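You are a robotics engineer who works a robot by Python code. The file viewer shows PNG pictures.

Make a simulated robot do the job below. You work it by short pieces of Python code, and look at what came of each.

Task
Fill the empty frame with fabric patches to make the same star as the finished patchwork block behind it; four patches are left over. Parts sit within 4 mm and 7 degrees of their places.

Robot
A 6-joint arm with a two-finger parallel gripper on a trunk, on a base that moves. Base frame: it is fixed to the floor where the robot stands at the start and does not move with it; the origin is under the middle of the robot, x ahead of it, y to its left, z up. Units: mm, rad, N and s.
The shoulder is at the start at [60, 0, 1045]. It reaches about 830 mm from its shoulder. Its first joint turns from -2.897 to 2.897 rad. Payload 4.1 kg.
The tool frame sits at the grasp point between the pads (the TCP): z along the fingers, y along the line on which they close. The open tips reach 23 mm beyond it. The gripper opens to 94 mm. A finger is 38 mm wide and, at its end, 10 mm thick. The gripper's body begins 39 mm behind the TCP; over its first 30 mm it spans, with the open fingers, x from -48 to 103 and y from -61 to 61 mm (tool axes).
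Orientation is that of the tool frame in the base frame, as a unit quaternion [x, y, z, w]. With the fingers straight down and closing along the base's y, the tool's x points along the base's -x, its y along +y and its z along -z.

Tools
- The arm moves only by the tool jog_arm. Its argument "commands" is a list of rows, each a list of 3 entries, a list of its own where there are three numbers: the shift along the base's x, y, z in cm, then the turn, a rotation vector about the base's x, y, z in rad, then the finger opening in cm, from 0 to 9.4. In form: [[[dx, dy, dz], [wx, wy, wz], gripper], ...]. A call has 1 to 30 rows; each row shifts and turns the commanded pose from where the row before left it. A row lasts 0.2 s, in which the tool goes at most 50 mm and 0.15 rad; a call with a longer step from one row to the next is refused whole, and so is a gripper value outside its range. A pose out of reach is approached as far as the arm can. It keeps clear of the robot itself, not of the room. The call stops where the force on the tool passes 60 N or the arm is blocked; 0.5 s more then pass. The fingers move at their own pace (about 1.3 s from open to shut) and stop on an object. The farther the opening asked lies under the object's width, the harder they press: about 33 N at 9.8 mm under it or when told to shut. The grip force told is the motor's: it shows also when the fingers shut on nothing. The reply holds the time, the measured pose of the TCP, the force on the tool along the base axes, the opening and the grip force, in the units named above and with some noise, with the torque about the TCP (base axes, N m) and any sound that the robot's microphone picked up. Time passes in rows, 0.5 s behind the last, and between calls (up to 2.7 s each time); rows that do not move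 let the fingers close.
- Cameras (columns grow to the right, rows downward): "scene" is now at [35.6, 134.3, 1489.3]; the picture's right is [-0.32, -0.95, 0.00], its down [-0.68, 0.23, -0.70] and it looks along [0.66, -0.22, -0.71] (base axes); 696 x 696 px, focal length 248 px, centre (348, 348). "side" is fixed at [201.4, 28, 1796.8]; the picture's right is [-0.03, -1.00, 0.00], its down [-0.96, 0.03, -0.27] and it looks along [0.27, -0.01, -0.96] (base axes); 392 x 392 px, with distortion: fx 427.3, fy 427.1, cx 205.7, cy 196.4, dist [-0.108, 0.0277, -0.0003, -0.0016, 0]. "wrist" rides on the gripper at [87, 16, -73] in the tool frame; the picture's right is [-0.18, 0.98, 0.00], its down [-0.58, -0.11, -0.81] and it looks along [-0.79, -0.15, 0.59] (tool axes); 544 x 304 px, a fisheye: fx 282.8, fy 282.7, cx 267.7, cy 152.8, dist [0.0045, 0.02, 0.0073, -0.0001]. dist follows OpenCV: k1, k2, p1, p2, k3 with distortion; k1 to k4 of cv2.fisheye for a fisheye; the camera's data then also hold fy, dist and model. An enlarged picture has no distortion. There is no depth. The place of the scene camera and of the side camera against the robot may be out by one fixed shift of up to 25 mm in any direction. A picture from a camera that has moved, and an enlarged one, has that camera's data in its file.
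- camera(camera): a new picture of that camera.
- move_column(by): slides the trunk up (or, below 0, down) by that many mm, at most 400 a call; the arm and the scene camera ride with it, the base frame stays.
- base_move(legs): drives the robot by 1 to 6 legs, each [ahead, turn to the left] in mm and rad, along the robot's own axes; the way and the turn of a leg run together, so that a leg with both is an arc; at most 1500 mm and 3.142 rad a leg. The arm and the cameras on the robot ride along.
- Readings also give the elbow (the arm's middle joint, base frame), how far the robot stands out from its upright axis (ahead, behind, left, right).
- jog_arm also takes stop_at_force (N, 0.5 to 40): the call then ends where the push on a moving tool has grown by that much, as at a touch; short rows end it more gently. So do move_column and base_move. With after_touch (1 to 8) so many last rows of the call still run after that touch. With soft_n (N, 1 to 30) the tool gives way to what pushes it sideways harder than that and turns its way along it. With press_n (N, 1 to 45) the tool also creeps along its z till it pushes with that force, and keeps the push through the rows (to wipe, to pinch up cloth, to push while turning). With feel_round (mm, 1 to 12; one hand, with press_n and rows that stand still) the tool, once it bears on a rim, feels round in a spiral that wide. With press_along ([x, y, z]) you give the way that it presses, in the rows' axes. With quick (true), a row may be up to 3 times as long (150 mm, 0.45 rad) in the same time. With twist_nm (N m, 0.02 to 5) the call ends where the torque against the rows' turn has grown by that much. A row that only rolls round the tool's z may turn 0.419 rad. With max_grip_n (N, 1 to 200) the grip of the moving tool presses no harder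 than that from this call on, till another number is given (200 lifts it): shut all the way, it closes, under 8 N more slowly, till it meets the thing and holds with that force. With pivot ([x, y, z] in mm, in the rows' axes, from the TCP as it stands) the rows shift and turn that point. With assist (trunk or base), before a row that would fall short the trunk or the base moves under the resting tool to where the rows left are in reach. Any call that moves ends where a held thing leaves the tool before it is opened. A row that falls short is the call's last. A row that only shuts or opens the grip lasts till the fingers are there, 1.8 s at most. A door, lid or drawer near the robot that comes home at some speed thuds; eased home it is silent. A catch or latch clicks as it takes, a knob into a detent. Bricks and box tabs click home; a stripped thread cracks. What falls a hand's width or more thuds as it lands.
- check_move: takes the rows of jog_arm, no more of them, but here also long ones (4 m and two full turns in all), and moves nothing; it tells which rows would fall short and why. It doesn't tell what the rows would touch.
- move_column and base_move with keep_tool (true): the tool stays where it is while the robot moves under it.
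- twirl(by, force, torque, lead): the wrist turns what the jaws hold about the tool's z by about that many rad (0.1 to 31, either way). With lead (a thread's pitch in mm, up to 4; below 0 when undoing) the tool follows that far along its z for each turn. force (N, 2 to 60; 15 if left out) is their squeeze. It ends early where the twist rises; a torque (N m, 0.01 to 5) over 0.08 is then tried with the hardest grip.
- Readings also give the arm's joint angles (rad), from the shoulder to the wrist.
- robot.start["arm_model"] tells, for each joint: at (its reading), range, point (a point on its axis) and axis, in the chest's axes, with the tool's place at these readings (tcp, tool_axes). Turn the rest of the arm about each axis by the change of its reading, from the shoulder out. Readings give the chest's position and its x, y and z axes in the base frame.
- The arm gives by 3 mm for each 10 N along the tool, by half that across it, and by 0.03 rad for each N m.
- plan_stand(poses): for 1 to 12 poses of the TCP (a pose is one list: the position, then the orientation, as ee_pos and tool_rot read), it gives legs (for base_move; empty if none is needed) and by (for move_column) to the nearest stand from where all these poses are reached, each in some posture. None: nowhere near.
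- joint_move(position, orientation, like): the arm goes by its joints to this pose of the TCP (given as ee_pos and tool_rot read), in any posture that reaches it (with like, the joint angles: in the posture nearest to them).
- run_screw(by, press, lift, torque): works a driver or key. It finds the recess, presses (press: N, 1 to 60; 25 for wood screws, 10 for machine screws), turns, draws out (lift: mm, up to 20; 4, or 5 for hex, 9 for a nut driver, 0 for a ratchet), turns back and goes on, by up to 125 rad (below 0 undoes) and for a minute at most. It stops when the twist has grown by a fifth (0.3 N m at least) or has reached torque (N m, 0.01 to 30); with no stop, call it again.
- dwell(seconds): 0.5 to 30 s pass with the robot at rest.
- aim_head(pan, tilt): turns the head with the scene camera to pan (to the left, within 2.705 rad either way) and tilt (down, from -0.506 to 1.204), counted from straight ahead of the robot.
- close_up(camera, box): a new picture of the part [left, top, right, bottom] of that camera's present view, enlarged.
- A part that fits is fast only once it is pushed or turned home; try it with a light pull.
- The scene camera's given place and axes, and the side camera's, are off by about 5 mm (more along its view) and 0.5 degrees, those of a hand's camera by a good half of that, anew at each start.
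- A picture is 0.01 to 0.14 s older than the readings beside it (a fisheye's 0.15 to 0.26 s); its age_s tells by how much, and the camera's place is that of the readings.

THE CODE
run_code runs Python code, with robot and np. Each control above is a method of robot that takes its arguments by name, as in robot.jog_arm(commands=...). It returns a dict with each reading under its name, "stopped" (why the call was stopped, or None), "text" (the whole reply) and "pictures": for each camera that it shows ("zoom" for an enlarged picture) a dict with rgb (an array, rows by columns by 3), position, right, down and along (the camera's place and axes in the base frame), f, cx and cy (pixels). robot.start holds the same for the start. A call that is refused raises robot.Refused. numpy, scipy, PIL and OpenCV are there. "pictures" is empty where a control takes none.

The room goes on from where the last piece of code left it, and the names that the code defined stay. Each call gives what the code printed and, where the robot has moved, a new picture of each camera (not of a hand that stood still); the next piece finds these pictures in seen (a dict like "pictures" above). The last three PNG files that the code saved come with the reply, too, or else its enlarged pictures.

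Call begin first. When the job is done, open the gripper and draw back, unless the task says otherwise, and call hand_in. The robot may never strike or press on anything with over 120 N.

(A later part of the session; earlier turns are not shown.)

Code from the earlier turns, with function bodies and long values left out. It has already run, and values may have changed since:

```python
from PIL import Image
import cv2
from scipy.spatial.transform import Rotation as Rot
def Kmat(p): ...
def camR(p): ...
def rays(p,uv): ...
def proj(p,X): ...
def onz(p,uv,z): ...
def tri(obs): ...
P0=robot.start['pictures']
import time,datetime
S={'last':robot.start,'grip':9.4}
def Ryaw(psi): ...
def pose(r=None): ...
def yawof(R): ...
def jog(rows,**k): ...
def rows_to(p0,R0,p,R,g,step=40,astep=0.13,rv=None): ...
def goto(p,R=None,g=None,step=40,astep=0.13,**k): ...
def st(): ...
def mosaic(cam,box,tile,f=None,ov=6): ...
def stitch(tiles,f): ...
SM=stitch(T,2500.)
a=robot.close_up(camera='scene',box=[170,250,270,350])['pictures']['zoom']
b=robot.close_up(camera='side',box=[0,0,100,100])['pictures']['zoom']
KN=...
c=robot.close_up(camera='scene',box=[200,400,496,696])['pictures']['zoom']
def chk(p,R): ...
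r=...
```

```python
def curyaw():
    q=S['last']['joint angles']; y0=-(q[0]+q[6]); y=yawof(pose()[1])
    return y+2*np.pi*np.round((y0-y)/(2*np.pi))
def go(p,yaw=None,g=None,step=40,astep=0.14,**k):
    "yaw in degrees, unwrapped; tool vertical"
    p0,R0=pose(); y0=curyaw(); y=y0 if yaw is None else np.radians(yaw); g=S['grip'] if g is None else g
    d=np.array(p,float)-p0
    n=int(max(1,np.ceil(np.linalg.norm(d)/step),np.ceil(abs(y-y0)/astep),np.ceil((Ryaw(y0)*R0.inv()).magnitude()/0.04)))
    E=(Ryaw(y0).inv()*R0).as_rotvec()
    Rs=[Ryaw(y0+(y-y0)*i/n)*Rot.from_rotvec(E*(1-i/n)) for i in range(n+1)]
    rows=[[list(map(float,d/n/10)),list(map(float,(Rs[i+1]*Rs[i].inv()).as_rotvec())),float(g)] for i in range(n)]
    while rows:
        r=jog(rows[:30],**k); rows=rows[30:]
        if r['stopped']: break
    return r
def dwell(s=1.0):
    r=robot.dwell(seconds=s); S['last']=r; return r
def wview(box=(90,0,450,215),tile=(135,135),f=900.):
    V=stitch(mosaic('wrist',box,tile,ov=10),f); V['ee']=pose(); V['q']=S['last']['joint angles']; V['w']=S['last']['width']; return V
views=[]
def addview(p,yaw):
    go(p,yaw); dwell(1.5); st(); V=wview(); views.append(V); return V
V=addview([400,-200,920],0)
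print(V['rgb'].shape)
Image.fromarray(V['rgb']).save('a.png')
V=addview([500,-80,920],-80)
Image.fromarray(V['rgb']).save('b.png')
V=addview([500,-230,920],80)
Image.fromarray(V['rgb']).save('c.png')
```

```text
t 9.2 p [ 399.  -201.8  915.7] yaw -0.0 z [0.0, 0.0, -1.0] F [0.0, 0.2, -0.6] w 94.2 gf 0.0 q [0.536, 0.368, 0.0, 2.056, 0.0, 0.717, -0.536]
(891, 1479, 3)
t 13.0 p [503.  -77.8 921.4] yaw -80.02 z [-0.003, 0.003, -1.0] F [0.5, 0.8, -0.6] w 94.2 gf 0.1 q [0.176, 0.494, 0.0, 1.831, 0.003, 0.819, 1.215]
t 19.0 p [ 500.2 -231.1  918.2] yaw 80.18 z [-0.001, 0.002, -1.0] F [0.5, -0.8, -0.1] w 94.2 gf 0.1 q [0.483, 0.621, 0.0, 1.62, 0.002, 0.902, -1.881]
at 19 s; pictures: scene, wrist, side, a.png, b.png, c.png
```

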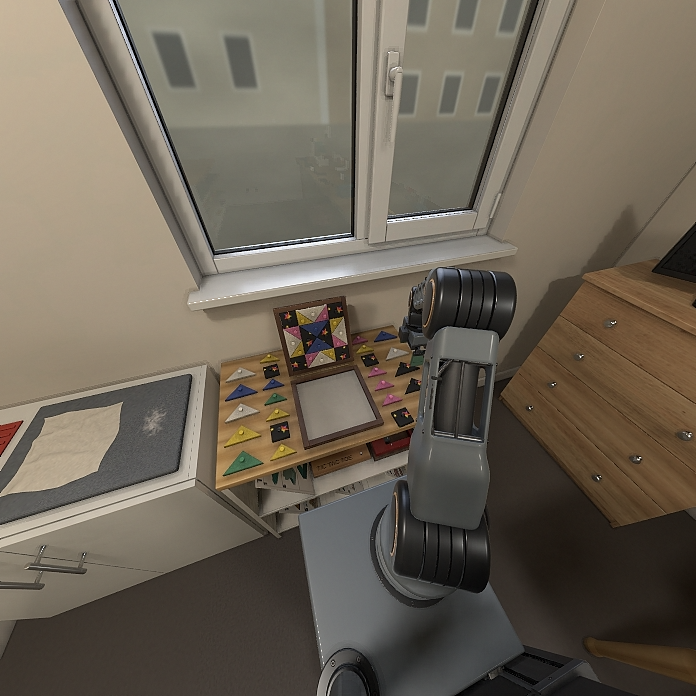

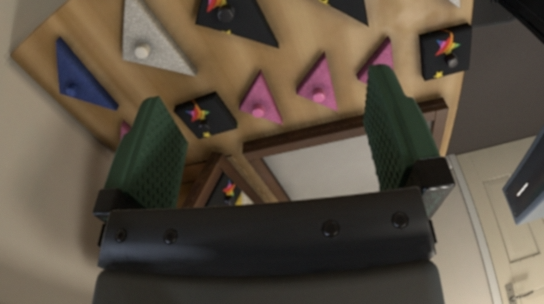

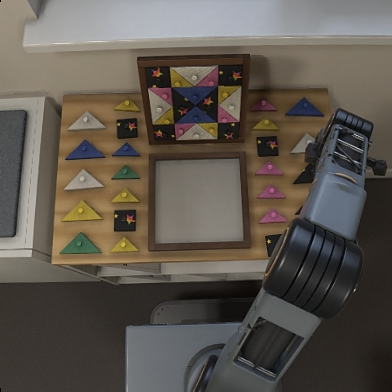

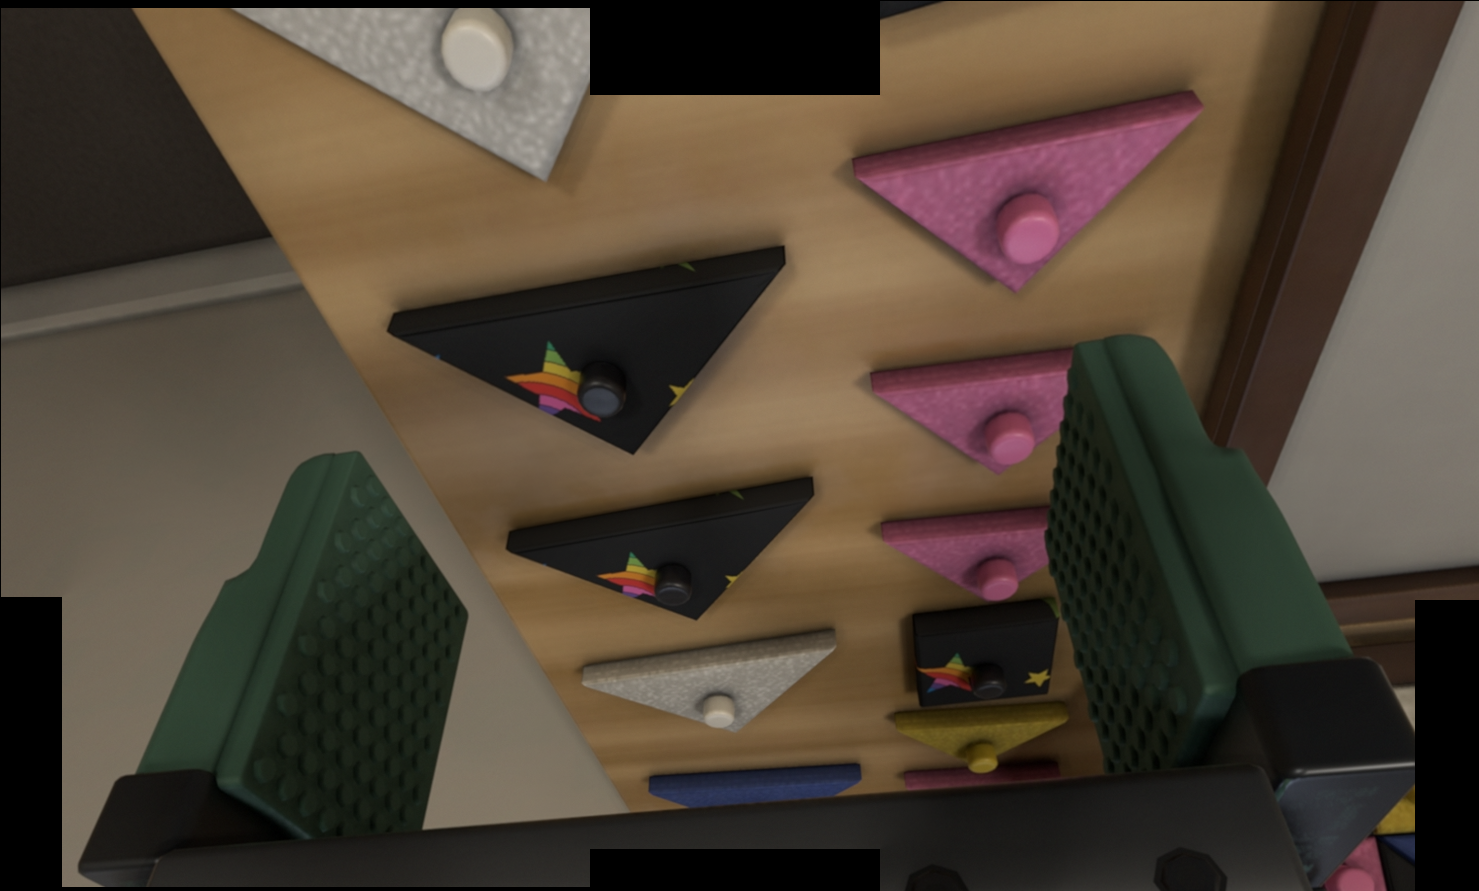

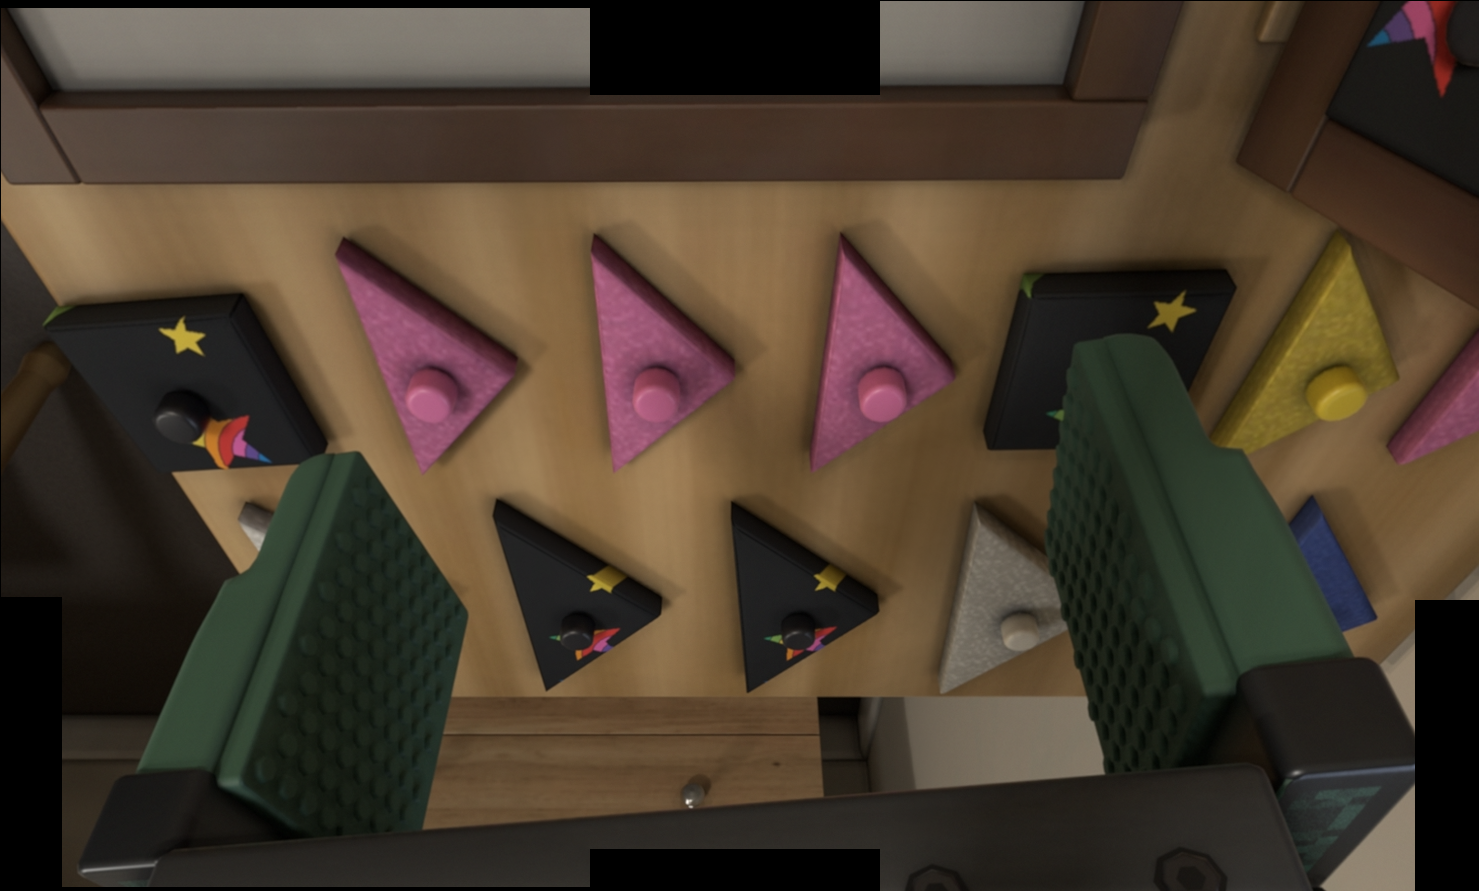

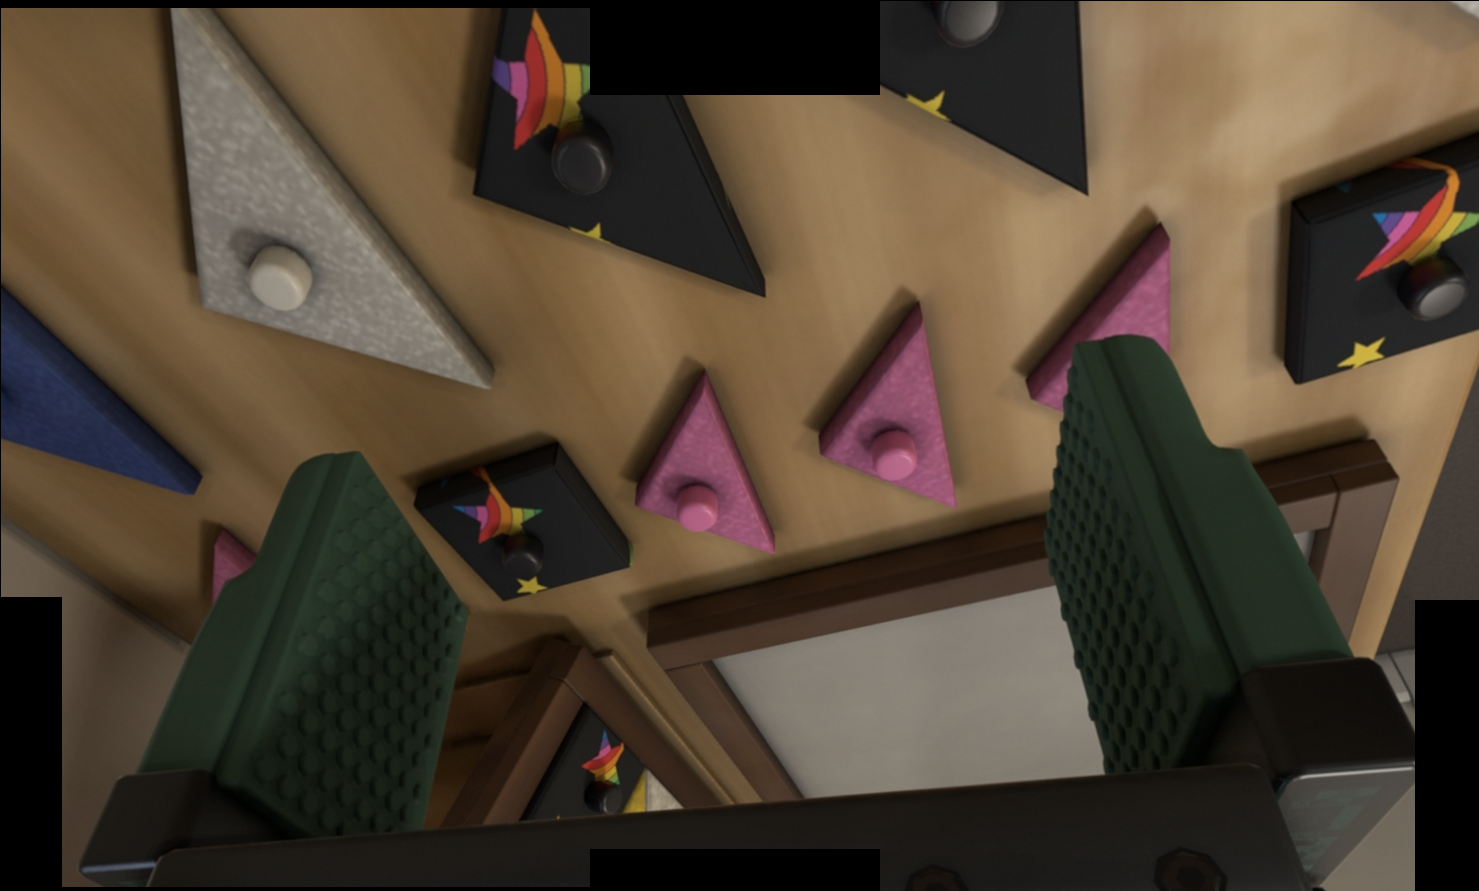

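```python
V=addview([520,-190,930],-165); Image.fromarray(V['rgb']).save('a.png')
go([480,-100,930],-60)
V=addview([470,40,900],0); 
V=addview([500,140,920],80); Image.fromarray(V['rgb']).save('b.png')
V=addview([420,260,920],0)
V=addview([500,300,930],-90); Image.fromarray(V['rgb']).save('c.png')
```

```text
t 27.5 p [ 516.4 -189.5  931.8] yaw -165.3 z [-0.004, -0.001, -1.0] F [-0.2, 0.1, 0.0] w 94.2 gf 0.0 q [0.393, 0.599, 0.0, 1.618, -0.003, 0.929, 2.494]
t 34.1 p [470.8  36.3 900.9] yaw 0.11 z [-0.008, -0.002, -1.0] F [0.4, -0.2, 0.0] w 94.2 gf 0.1 q [-0.089, 0.447, 0.0, 1.991, 0.0, 0.712, 0.087]
t 37.9 p [499.1 143.8 919.2] yaw 80.18 z [-0.004, 0.007, -1.0] F [0.1, -0.8, 0.3] w 94.2 gf 0.1 q [-0.312, 0.527, 0.0, 1.784, 0.01, 0.834, -1.094]
t 41.8 p [419.4 258.2 919.9] yaw 0.11 z [-0.01, -0.004, -1.0] F [0.1, 0.0, 0.2] w 94.2 gf 0.1 q [-0.62, 0.48, 0.0, 1.861, 0.005, 0.808, 0.616]
t 46.1 p [499.2 300.5 929.7] yaw -90.0 z [0.0, -0.008, -1.0] F [-0.7, 0.2, 0.7] w 94.2 gf 0.1 q [-0.602, 0.709, 0.0, 1.435, -0.007, 1.005, 2.175]
at 46 s; pictures: scene, wrist, side, a.png, b.png, c.png
```

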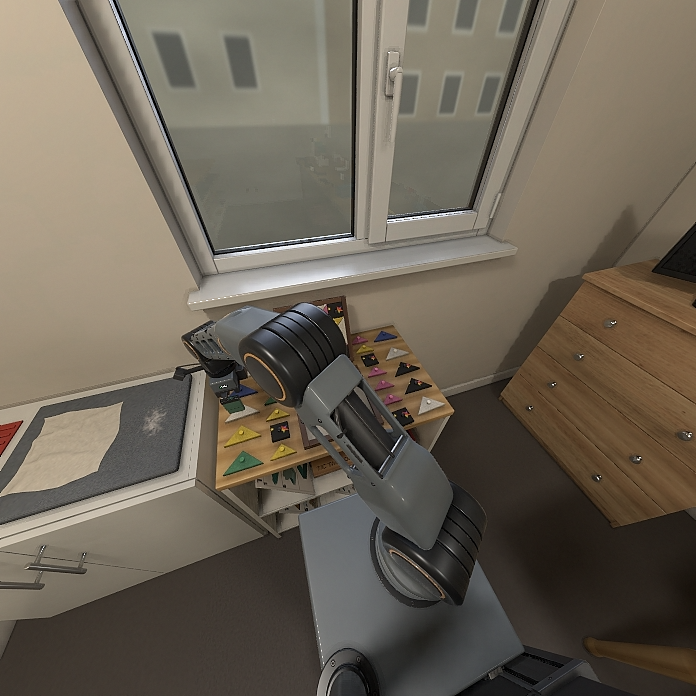

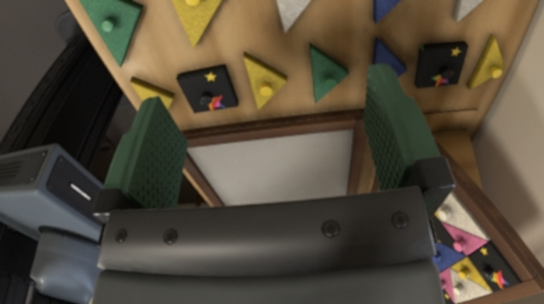

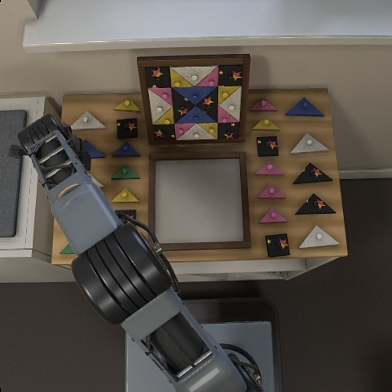

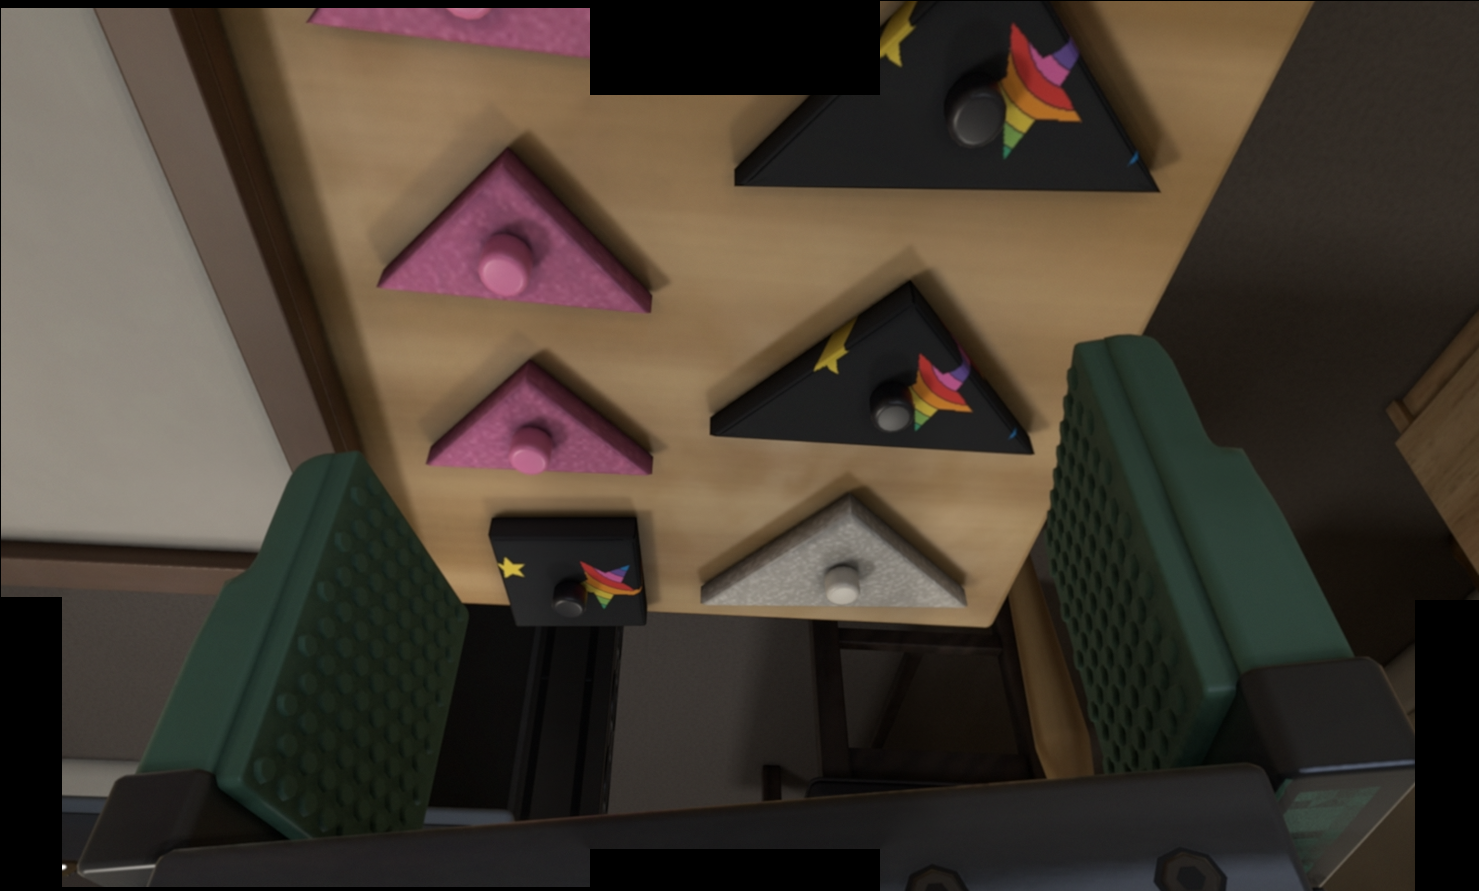

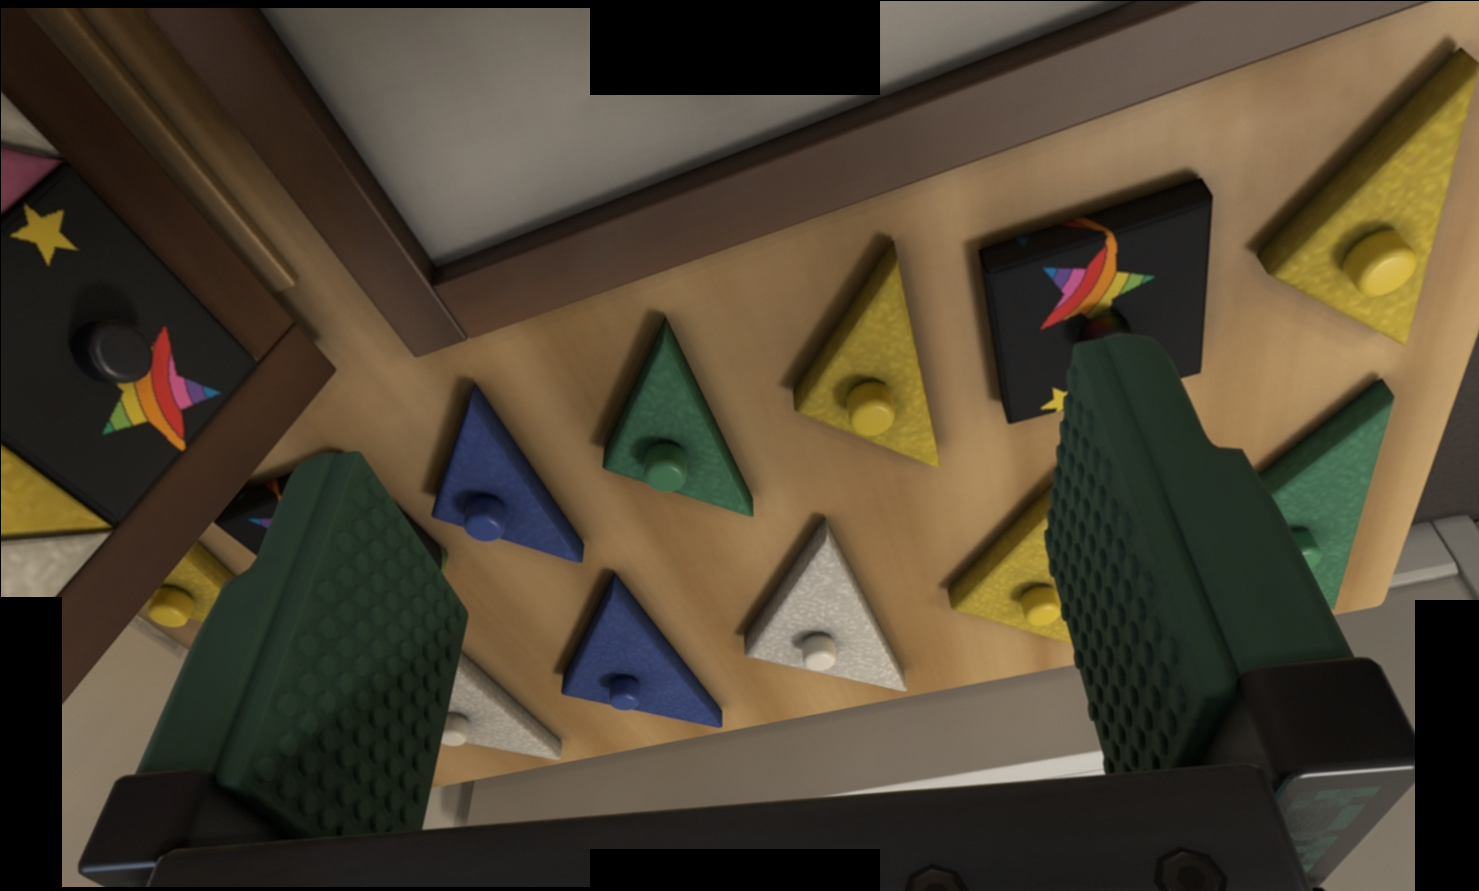

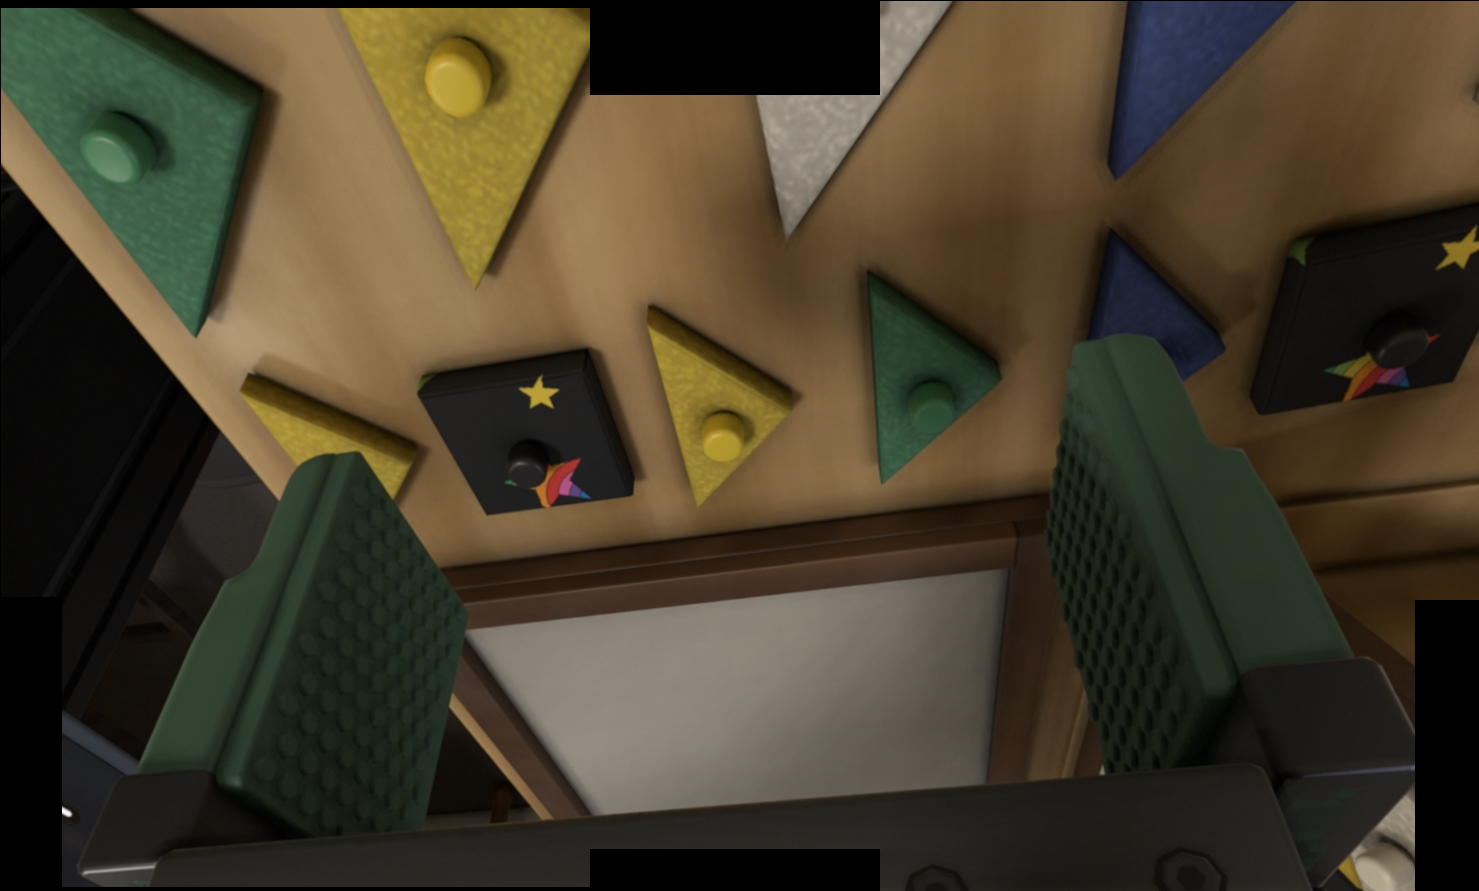

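```python
from scipy.optimize import least_squares
OB={0:{'RW2':(477,55),'RK2':(602,400),'RK1':(674,590),'RW1':(718,714),'Rp4':(1028,236),'Rp3':(1010,444),'Rp2':(998,583),'Rk1':(988,685),'Ry':(983,760)},
1:{'Rk2':(177,420),'Rp4':(428,402),'Rp3':(656,402),'Rp2':(884,401),'Ry':(1338,399),'RK2':(575,636),'RK1':(797,636),'RW1':(1020,635)},
2:{'RW1':(279,284),'RK1':(581,165),'Rk1':(522,560),'Rp2':(697,513),'Rp3':(895,461),'Rk2':(1441,297)},
3:{'RK1':(975,121),'Rp3':(504,273),'RK2':(893,417),'Rp4':(529,457),'Rk2':(569,604),'RW2':(843,589)},
5:{'Ly3':(1386,268),'Ly2':(872,414),'Lg_s':(665,472),'Lb_s':(484,524),'LW2':(820,657),'LB':(624,698),'LY':(1043,610)},
7:{'LG':(111,155),'LY':(457,84),'Lk2':(526,469),'Ly2':(722,443),'Lg_s':(934,414),'Lk1':(1404,344)}}
def corr(p,c):
    "c: shift (cam axes) and rotvec (cam axes)"
    R=camR(p); R2=R@Rot.from_rotvec(c[3:6]).as_matrix()
    q=dict(p); q['position']=p['position']+R@c[:3]; q['right'],q['down'],q['along']=R2.T; return q
names=list(KN)
for V in views:
    p,R=V['ee']; print(R.inv().apply(V['position']-p), np.round(R.inv().apply(V['along']),4).tolist())
def res(x):
    cw,cs,z=x[:6],x[6:12],x[12]; XY=x[13:].reshape(-1,2); X={n:np.r_[XY[i],z] for i,n in enumerate(names)}
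    out=[]
    for vi,o in OB.items():
        p=corr(views[vi],cw); out.append((proj(p,[X[n] for n in o])-np.array(list(o.values()))).ravel()/3)
    p=corr(SM,cs); out.append((proj(p,[X[n] for n in names])-np.array([KN[n] for n in names])).ravel()/1)
    out+= [cw[:3]/3,cw[3:]/0.006,cs[:3]/20,cs[3:]/0.01]
    return np.concatenate(out)
x0=np.r_[np.zeros(12),812,np.concatenate([onz(SM,[KN[n]],812)[0,:2] for n in names])]
s=least_squares(res,x0,x_scale='jac'); x=s.x
print(x[:3],np.degrees(x[3:6]),x[6:9],np.degrees(x[9:12]),x[12],np.sqrt(np.mean(s.fun**2)))
print(s.fun[:84].reshape(-1,2).T*3)
for i,n in enumerate(names): print(n,x[13+2*i:15+2*i])
cw,cs,zk=x[:6].copy(),x[6:12].copy(),x[12]
K0={n:x[13+2*i:15+2*i].copy() for i,n in enumerate(names)}
```

```text
[ 87.1  17.  -72.6] [-0.792, -0.1496, 0.5919]
[ 87.1   15.6  -73.27] [-0.7929, -0.1442, 0.5919]
[ 86.76  16.44 -74.69] [-0.7934, -0.1487, 0.5902]
[ 88.92  16.96 -71.86] [-0.7934, -0.1476, 0.5906]
[ 89.85  16.43 -72.12] [-0.7924, -0.1475, 0.592]
[ 88.81  15.55 -73.62] [-0.7918, -0.1471, 0.5928]
[ 88.41  15.08 -73.28] [-0.7936, -0.1466, 0.5904]
[ 88.88  16.3  -73.36] [-0.7926, -0.1477, 0.5914]
[ 0.64 -4.27 -5.16] [-0.42  0.02 -0.06] [3.55 9.13 6.79] [ 0.24 -0.33 -0.04] 801.0336788816464 0.5331853263172966
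[[-1.73 -0.86  0.35  2.1   1.21  0.21  0.46  1.62 -0.19 -2.52 -1.25 -1.62 -2.71 -0.54 -0.35 -0.28 -1.6  -0.89  1.21 -1.44 -1.37 -1.94 -3.13 -0.75
   0.38 -0.69  0.89 -0.66 -1.25  2.23  2.27  1.7   1.21  0.89  0.92  0.9   2.29  0.73  1.96  3.1   1.96 -1.43]
 [ 0.75 -2.46  1.14  1.66  1.72  2.82  3.05  1.52  1.39  0.83 -1.52 -2.16 -2.66 -2.6  -1.76 -2.97 -2.3  -1.36 -2.79 -2.56 -2.09 -2.93 -4.06 -2.59
   0.62 -2.17  1.83  1.16  2.42  2.9   2.12  2.75  2.17  0.57  1.53  1.66  0.92 -0.01  1.19  1.43  0.68  2.4 ]]
Ly1 [730.96 217.42]
Lk1 [665.25 218.82]
Lb_s [605.35 218.01]
Lg_s [544.64 217.91]
Ly2 [483.77 217.88]
Lk2 [423.13 218.65]
Ly3 [362.61 217.79]
LW1 [687.75 323.07]
LB [608.67 323.88]
LW2 [527.81 323.25]
LY [447.66 323.71]
LG [367.55 323.81]
Rp1 [ 719.15 -135.14]
Ry [ 664.56 -138.11]
Rk1 [ 604.51 -138.07]
Rp2 [ 543.85 -138.13]
Rp3 [ 483.51 -138.32]
Rp4 [ 422.79 -138.22]
Rk2 [ 351.97 -144.74]
RB [ 710.36 -242.85]
RW1 [ 606.82 -242.51]
RK1 [ 527.23 -242.37]
RK2 [ 447.26 -242.76]
RW2 [ 367.17 -242.54]
at 46 s; pictures: none, as the robot has not moved
```

```python
from scipy.ndimage import map_coordinates, gaussian_filter1d
TYPE={n:('sq' if n[1]=='k' else ('big' if n[1].isupper() else 'sm')) for n in names}
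G={'sq':51.5,'big':102.,'sm':72.,'h':8.,'c':0.8,'ob':1/3,'os':1/3,'hk':9.}
def poly(t,G=G):
    "outline about the knob, CCW, apex along +x"
    if t=='sq':
        a=G['sq']/2; return np.array([[a,-a],[a,a],[-a,a],[-a,-a]])
    H=G[t]/2; o=H*(G['ob'] if t=='big' else G['os'])
    return np.array([[H-o,0],[-o,H],[-o,-H]])
def R2(a): return np.array([[np.cos(a),-np.sin(a)],[np.sin(a),np.cos(a)]])
def wpoly(t,ps,G=G): return poly(t,G)@R2(ps[2]).T+ps[:2]
def sil_edges(P,z0,C,G=G):
    out=[]
    for i in range(len(P)):
        a,b=P[i],P[(i+1)%len(P)]; e=(b-a)/np.linalg.norm(b-a); n=np.array([e[1],-e[0]])
        dn=(C[:2]-a)@n; dz=C[2]-z0-G['h']
        if dn>0: out.append((np.r_[a,z0],np.r_[b,z0],n,'bot'))
        elif -dn<dz: out.append((np.r_[a,z0+G['h']-G['c']],np.r_[b,z0+G['h']-G['c']],n,'top'))
        else: out.append((np.r_[a-n*G['c'],z0+G['h']],np.r_[b-n*G['c'],z0+G['h']],n,'top'))
    return out
def lab(V):
    if 'lab' not in V:
        L=cv2.cvtColor(V['rgb'].astype(np.float32)/255,cv2.COLOR_RGB2Lab); L[...,1:]*=1.5; V['lab']=L
    return V['lab']
def edge_meas(V,a,b,rng,half=None,mask=None):
    "strongest colour step across the image segment a-b"
    L=lab(V); d=b-a; ln=np.linalg.norm(d); e=d/ln; n=np.array([e[1],-e[0]])
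    t=np.linspace(0,1,max(4,int(ln))); s=np.arange(-rng-4,rng+4.01,0.5)
    pts=a[None,None]+t[:,None,None]*d+s[None,:,None]*n
    H,W=L.shape[:2]
    if pts[...,0].min()<1 or pts[...,1].min()<1 or pts[...,0].max()>W-2 or pts[...,1].max()>H-2: return None
    if mask is not None and mask[pts[...,1].astype(int),pts[...,0].astype(int)].any(): return None
    pr=cv2.remap(L,pts[...,0].astype(np.float32),pts[...,1].astype(np.float32),cv2.INTER_LINEAR).mean(0)
    g=np.linalg.norm(gaussian_filter1d(pr,1.6,axis=0,order=1),axis=1)*2
    i=8+np.argmax(g[8:-8])
    if g[i]<g[i-1] or g[i]<g[i+1]: return None
    off=s[i]+0.5*0.5*(g[i-1]-g[i+1])/(g[i-1]-2*g[i]+g[i+1]-1e-9)
    return (a+b)/2+off*n, g[i]
def blackmask(V): return cv2.dilate((V['rgb'].max(2)==0).astype(np.uint8),np.ones((5,5)))>0
m=np.zeros(views[0]['rgb'].shape[:2],np.uint8)
cv2.fillPoly(m,[np.array([[362,445],[474,612],[430,822],[1095,765],[1040,540],[1068,338],[1160,328],[1222,440],[1250,446],[1355,650],[1479,700],[1479,891],[0,891],[70,860],[115,768],[220,575],[250,560],[292,455]])],1)
GM_open=m>0
for V in views: V['mask']=GM_open|blackmask(V)
SM['mask']=blackmask(SM)
def measure_piece(V,p,t,ps,z0,rng,G=G,nseg=4,thr=1.5):
    out=[]
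    for i,(a,b,n,kind) in enumerate(sil_edges(wpoly(t,ps,G),z0,p['position'],G)):
        if min((a-p['position'])@p['along'],(b-p['position'])@p['along'])<20: continue
        ts=np.linspace(0.1,0.9,nseg+1); uv=proj(p,a+ts[:,None]*(b-a))
        for j in range(nseg):
            if np.linalg.norm(uv[j+1]-uv[j])<6: continue
            m=edge_meas(V,uv[j],uv[j+1],rng,mask=V.get('mask'))
            if m is not None and m[1]>thr: out.append((i,m[0],m[1]))
    return out
def piece_res(p,t,ps,z0,ms,G=G):
    E=sil_edges(wpoly(t,ps,G),z0,p['position'],G)
    uv=proj(p,np.array([[e[0],e[1]] for e in E]).reshape(-1,3)).reshape(-1,2,2)
    idx=[m[0] for m in ms]; q=np.array([m[1] for m in ms]); a=uv[idx,0]; d=uv[idx,1]-a
    return ((q-a)[:,0]*d[:,1]-(q-a)[:,1]*d[:,0])/np.linalg.norm(d,axis=1)
def draw(V,p,items,G=G,pts=None,img=None):
    im=V['rgb'].copy() if img is None else img
    for t,ps,z0 in items:
        for a,b,n,k in sil_edges(wpoly(t,ps,G),z0,p['position'],G):
            if min((a-p['position'])@p['along'],(b-p['position'])@p['along'])<20: continue
            uv=proj(p,[a,b]); cv2.line(im,tuple((uv[0]*16).astype(int).tolist()),tuple((uv[1]*16).astype(int).tolist()),(0,255,255),1,cv2.LINE_AA,4)
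    if pts is not None:
        for q in pts: cv2.circle(im,tuple((q*16).astype(int).tolist()),32,(255,0,0),-1,cv2.LINE_AA,4)
    return im
z0=zk-17
PS={n:np.r_[K0[n],0.] for n in names}
ps=corr(SM,cs)
for n in names:
    best=None
    for th in np.radians([-6,-3,0,3,6]):
        q=np.r_[K0[n],th]
        for rng in (8,5,3):
            ms=measure_piece(SM,ps,TYPE[n],q,z0,rng)
            q=least_squares(lambda x:piece_res(ps,TYPE[n],x,z0,ms),q,loss='soft_l1').x
        sc=sum(m[2] for m in ms)
        if best is None or sc>best[0]: best=(sc,q,len(ms),piece_res(ps,TYPE[n],q,z0,ms))
    PS[n]=best[1]; print(n,PS[n][:2]-K0[n],round(np.degrees(PS[n][2]),1),best[2],round(best[3].mean(),2),round(best[3].std(),2))
Image.fromarray(draw(SM,ps,[(TYPE[n],PS[n],z0) for n in names])).save('a.png')
Image.fromarray(draw(views[1],corr(views[1],cw),[(TYPE[n],PS[n],z0) for n in names])).save('b.png')
```

```text
Ly1 [-3.23  0.57] -6.7 12 -0.52 0.14
Lk1 [-0.09 -0.77] 3.5 16 -0.31 0.13
Lb_s [-3.62  0.25] -2.4 12 -0.41 0.09
Lg_s [-3.53  0.31] -0.3 12 -0.3 0.07
Ly2 [-3.22  0.2 ] -1.3 8 -0.0 0.06
Lk2 [-0.1  -0.73] -0.1 16 -0.06 0.06
Ly3 [-2.62  0.25] 0.6 12 1.42 0.77
LW1 [-4.03  0.31] 1.2 12 -0.87 0.32
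LB [-4.87 -0.5 ] 1.6 12 -0.64 0.18
LW2 [-4.21 -0.19] 3.2 11 -0.59 0.34
LY [-3.64 -0.48] 1.2 11 1.33 1.21
LG [-4.22 -0.16] -0.2 12 -0.07 0.5
Rp1 [-2.72  0.49] -1.8 12 -0.46 0.17
Ry [-3.16  0.52] -2.9 12 -0.35 0.09
Rk1 [-0.5   0.41] 1.1 16 -0.17 0.14
Rp2 [-3.25  0.51] -2.3 12 -0.22 0.08
Rp3 [-3.37  0.64] -1.9 12 -0.18 0.09
Rp4 [-3.05  0.39] 0.8 12 -0.02 0.04
Rk2 [-0.02  0.09] 4.3 16 0.09 0.04
RB [-4.88  0.57] -3.1 12 -0.64 0.19
RW1 [-4.19 -0.15] 3.9 11 -0.53 0.32
RK1 [-4.44 -0.53] 3.3 12 -0.15 0.82
RK2 [-4.31  0.15] -0.2 12 -0.06 0.86
RW2 [-3.74 -0.41] 3.5 12 1.39 0.74
at 46 s; pictures: a.png, b.png
```

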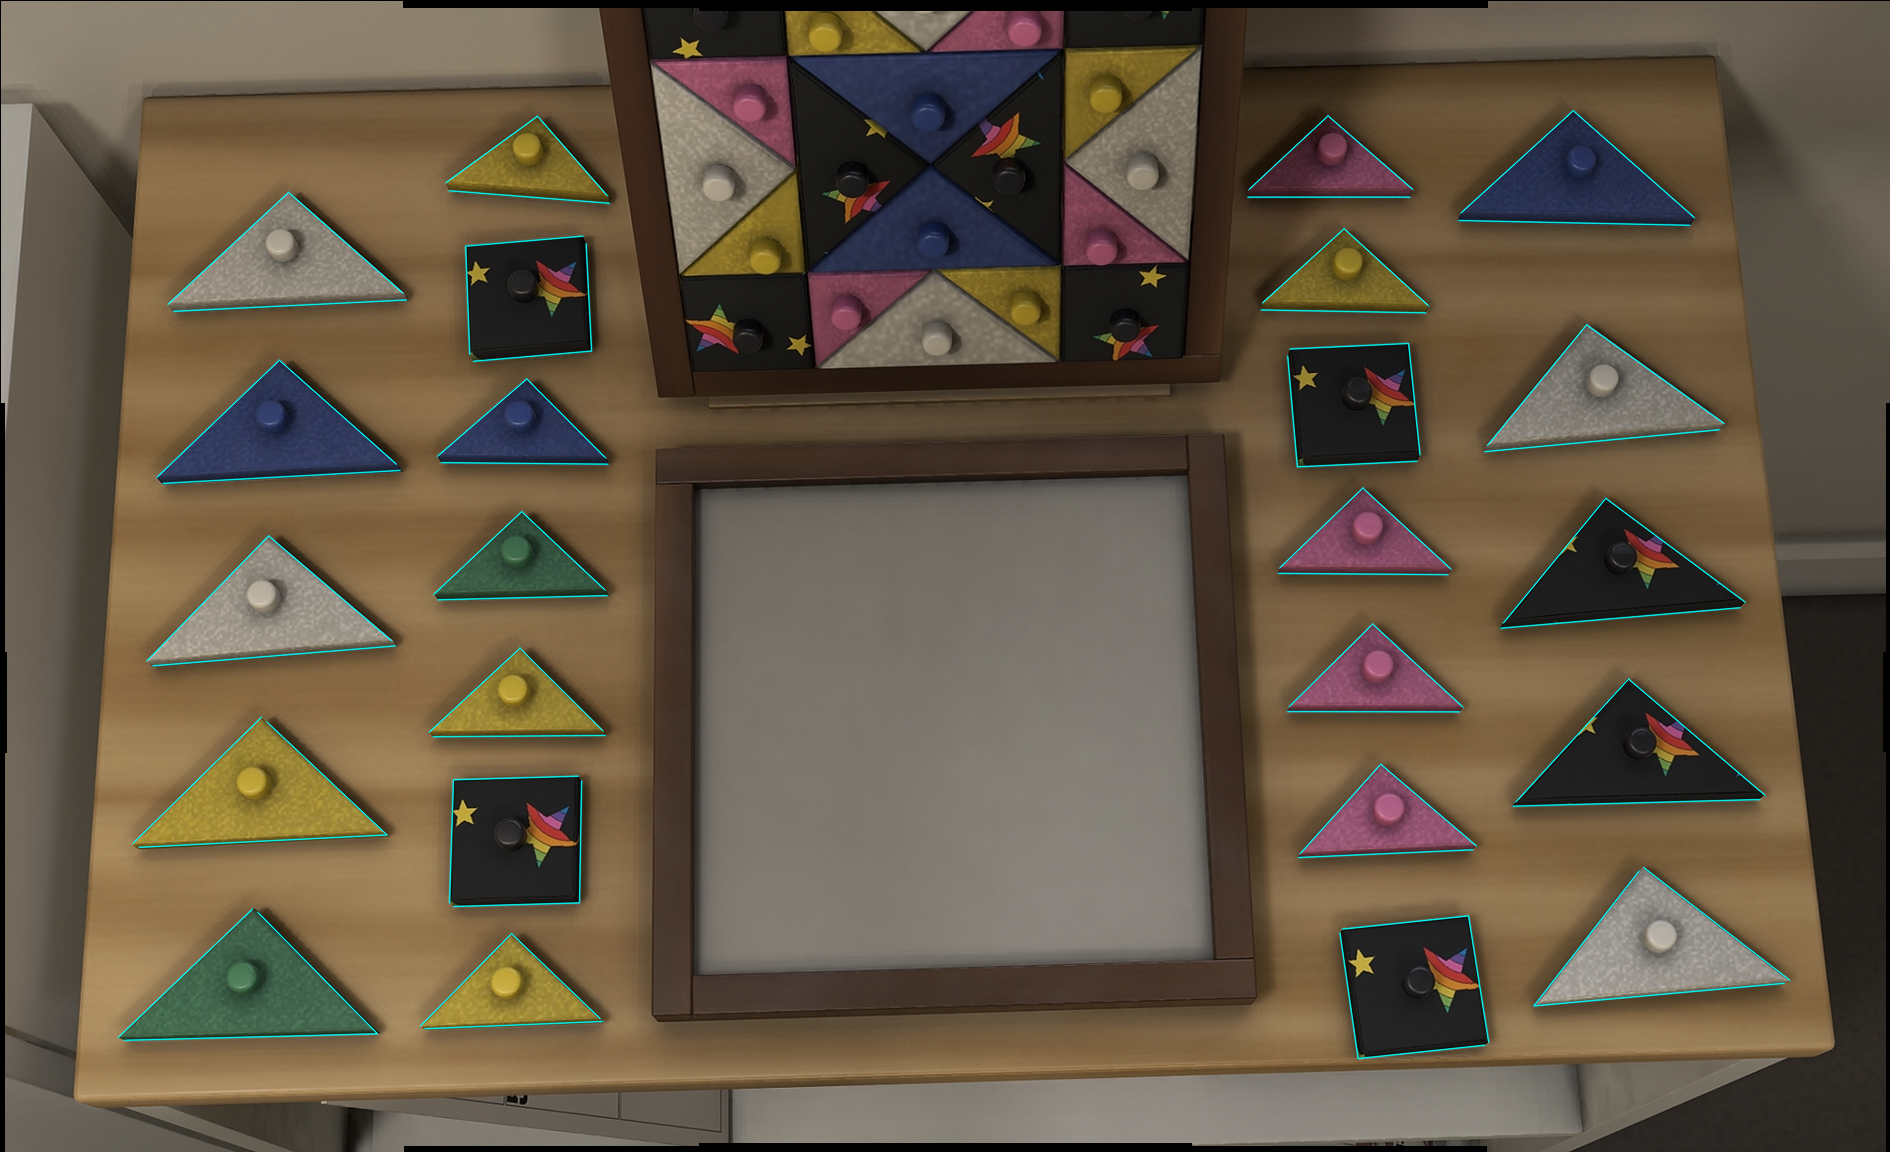

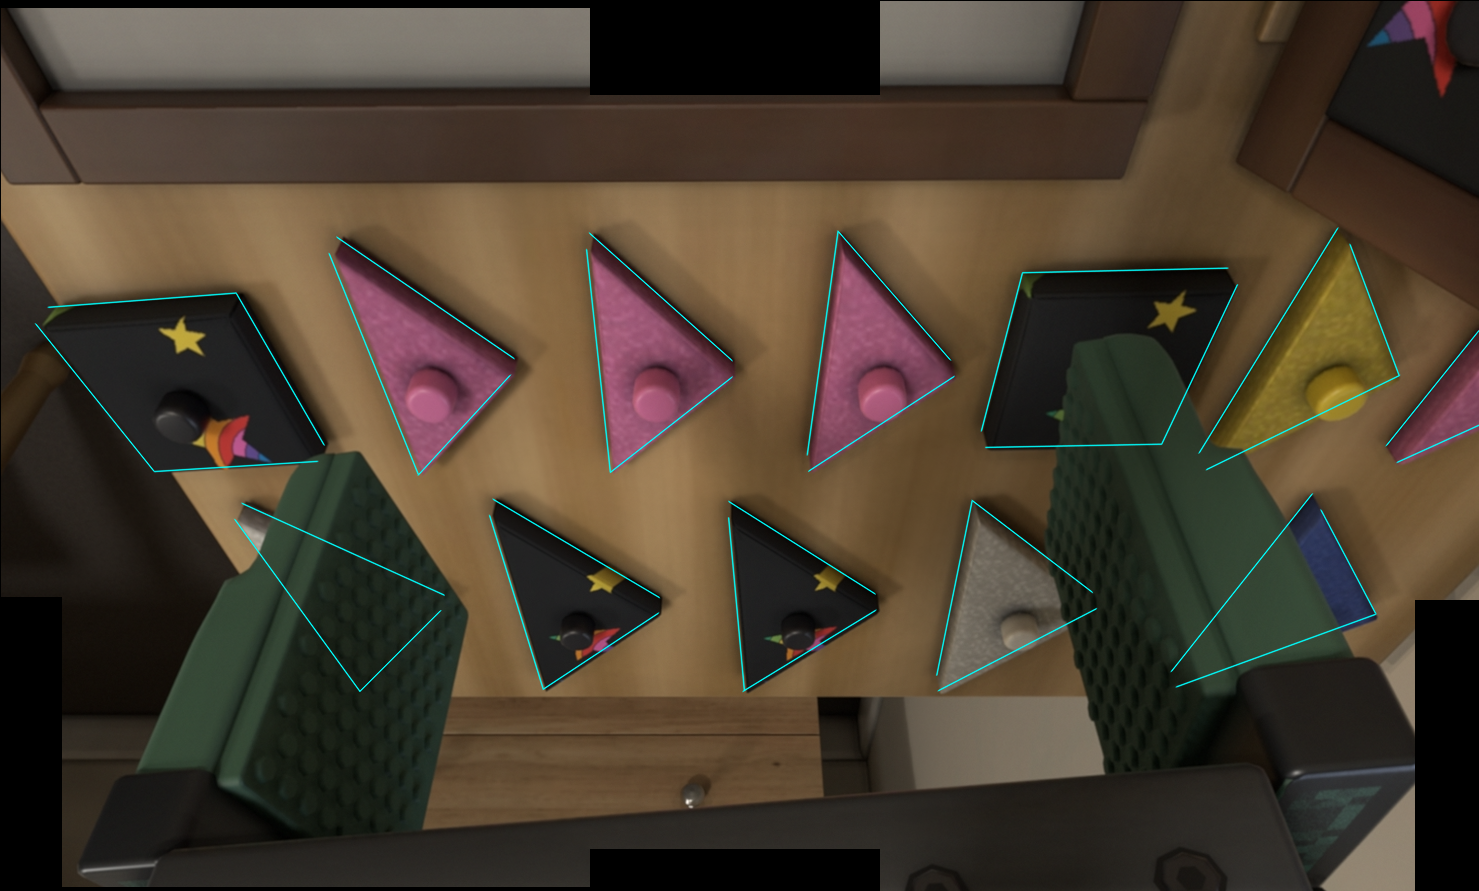

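```python
G.update(ob=0.414,os=0.414)
for n in names:
    if TYPE[n]!='sq': PS[n][:2]+=R2(PS[n][2])@[G[TYPE[n]]/2*(0.414-1/3),0]
GK=['sq','big','sm','h','c','ob','os','hk']
MT=np.array([87.,16.,-73.]); 
_r=np.array([-0.185,0.9827,0.0002]);_a=np.array([-0.7924,-0.1494,0.5914]);MR=camR({'right':_r,'down':np.cross(_a,_r),'along':_a})
def eecam(V):
    p,R=V['ee']; q=dict(V); q['position']=p+R.apply(MT); q['right'],q['down'],q['along']=(R.as_matrix()@MR).T; return q
def visible(V,p,n):
    X=np.r_[PS[n][:2],z0+8]; 
    if (X-p['position'])@p['along']<50 or np.linalg.norm(X-p['position'])>420: return False
    u=proj(p,X)[0]; return -100<u[0]<1580 and -100<u[1]<900
def BA(base,cw,cs,z0,G,PS,dv=None,rngs=(7,4),sv=(0.7,0.002)):
    nv=len(views); dv=np.zeros((nv,6)) if dv is None else dv
    def unpack(x):
        g=dict(zip(GK,x[13:21])); P={n:x[21+3*i:24+3*i] for i,n in enumerate(names)}
        return x[:6],x[6:12],x[12],g,P,x[93:].reshape(nv,6)
    x=np.r_[cw,cs,z0,[G[k] for k in GK],np.concatenate([PS[n] for n in names]),dv.ravel()]
    B=[base(V) for V in views]
    for rng in rngs:
        cw,cs,z0,g,P,dv=unpack(x); M=[]
        for vi,V in enumerate(views+[SM]):
            p=corr(SM,cs) if vi==nv else corr(B[vi],cw+dv[vi])
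            for n in names:
                if vi==nv or visible(V,p,n):
                    ms=measure_piece(V,p,TYPE[n],P[n],z0,rng if vi<nv else 3,g,nseg=3,thr=2.5)
                    if ms: M.append((vi,n,ms))
        def res(x):
            cw,cs,z0,g,P,dv=unpack(x)
            cams=[corr(B[i],cw+dv[i]) for i in range(nv)]+[corr(SM,cs)]
            out=[piece_res(cams[vi],TYPE[n],P[n],z0,ms,g)/(0.6 if vi<nv else 0.3) for vi,n,ms in M]
            zk=z0+g['h']+g['hk']
            for vi,o in OB.items(): out.append((proj(cams[vi],[np.r_[P[n][:2],zk] for n in o])-np.array(list(o.values()))).ravel()/2)
            out.append((proj(cams[nv],[np.r_[P[n][:2],zk] for n in names])-np.array([KN[n] for n in names])).ravel()/1)
            out+=[cw[:3]/3,cw[3:]/0.006,cs[:3]/20,cs[3:]/0.01,(dv[:,:3]/sv[0]).ravel(),(dv[:,3:]/sv[1]).ravel()]
            return np.concatenate(out)
        s=least_squares(res,x,x_scale='jac',loss='soft_l1',max_nfev=12); x=s.x
        ne=sum(len(m[2]) for m in M); print('rng',rng,'n',ne,'cost',round(s.cost,1),'med',np.median(abs(s.fun[:ne])))
    return unpack(x)
t0=time.time()
A1=BA(lambda V:V,cw,cs,z0,G,PS)
def show(A):
    cw,cs,z0,g,P,dv=A
    print('cw',cw[:3],np.degrees(cw[3:]),'cs',cs[:3],np.degrees(cs[3:]),'z0',z0,{k:round(v,3) for k,v in g.items()})
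    print(np.c_[dv[:,:3],np.degrees(dv[:,3:])])
show(A1);print(time.time()-t0)
```

```text
rng 7 n 668 cost 742.5 med 0.8465194035723711
rng 4 n 685 cost 260.2 med 0.38737996096512617
cw [ 1.27 -2.02 -5.49] [-0.08 -0.02 -0.13] cs [-1.07 10.92  6.05] [ 0.33 -0.07 -0.11] z0 781.9301872411966 {'sq': np.float64(51.078), 'big': np.float64(101.509), 'sm': np.float64(71.043), 'h': np.float64(10.93), 'c': np.float64(1.39), 'ob': np.float64(0.411), 'os': np.float64(0.41), 'hk': np.float64(8.529)}
[[-0.63  0.3  -0.53 -0.03  0.05 -0.03]
 [-0.31 -0.75 -0.33  0.01 -0.09 -0.04]
 [-0.25 -0.34 -0.14  0.16 -0.11  0.02]
 [-0.27  0.21 -0.27 -0.04  0.03  0.02]
 [ 0.52  0.44  0.8  -0.07  0.07  0.04]
 [ 0.8  -0.18 -0.18  0.02 -0.03  0.  ]
 [ 0.19 -0.24  0.34  0.01  0.07  0.01]
 [ 0.17  0.29  0.34 -0.01 -0.02 -0.04]]
51.36349129676819
at 46 s; pictures: none, as the robot has not moved
```

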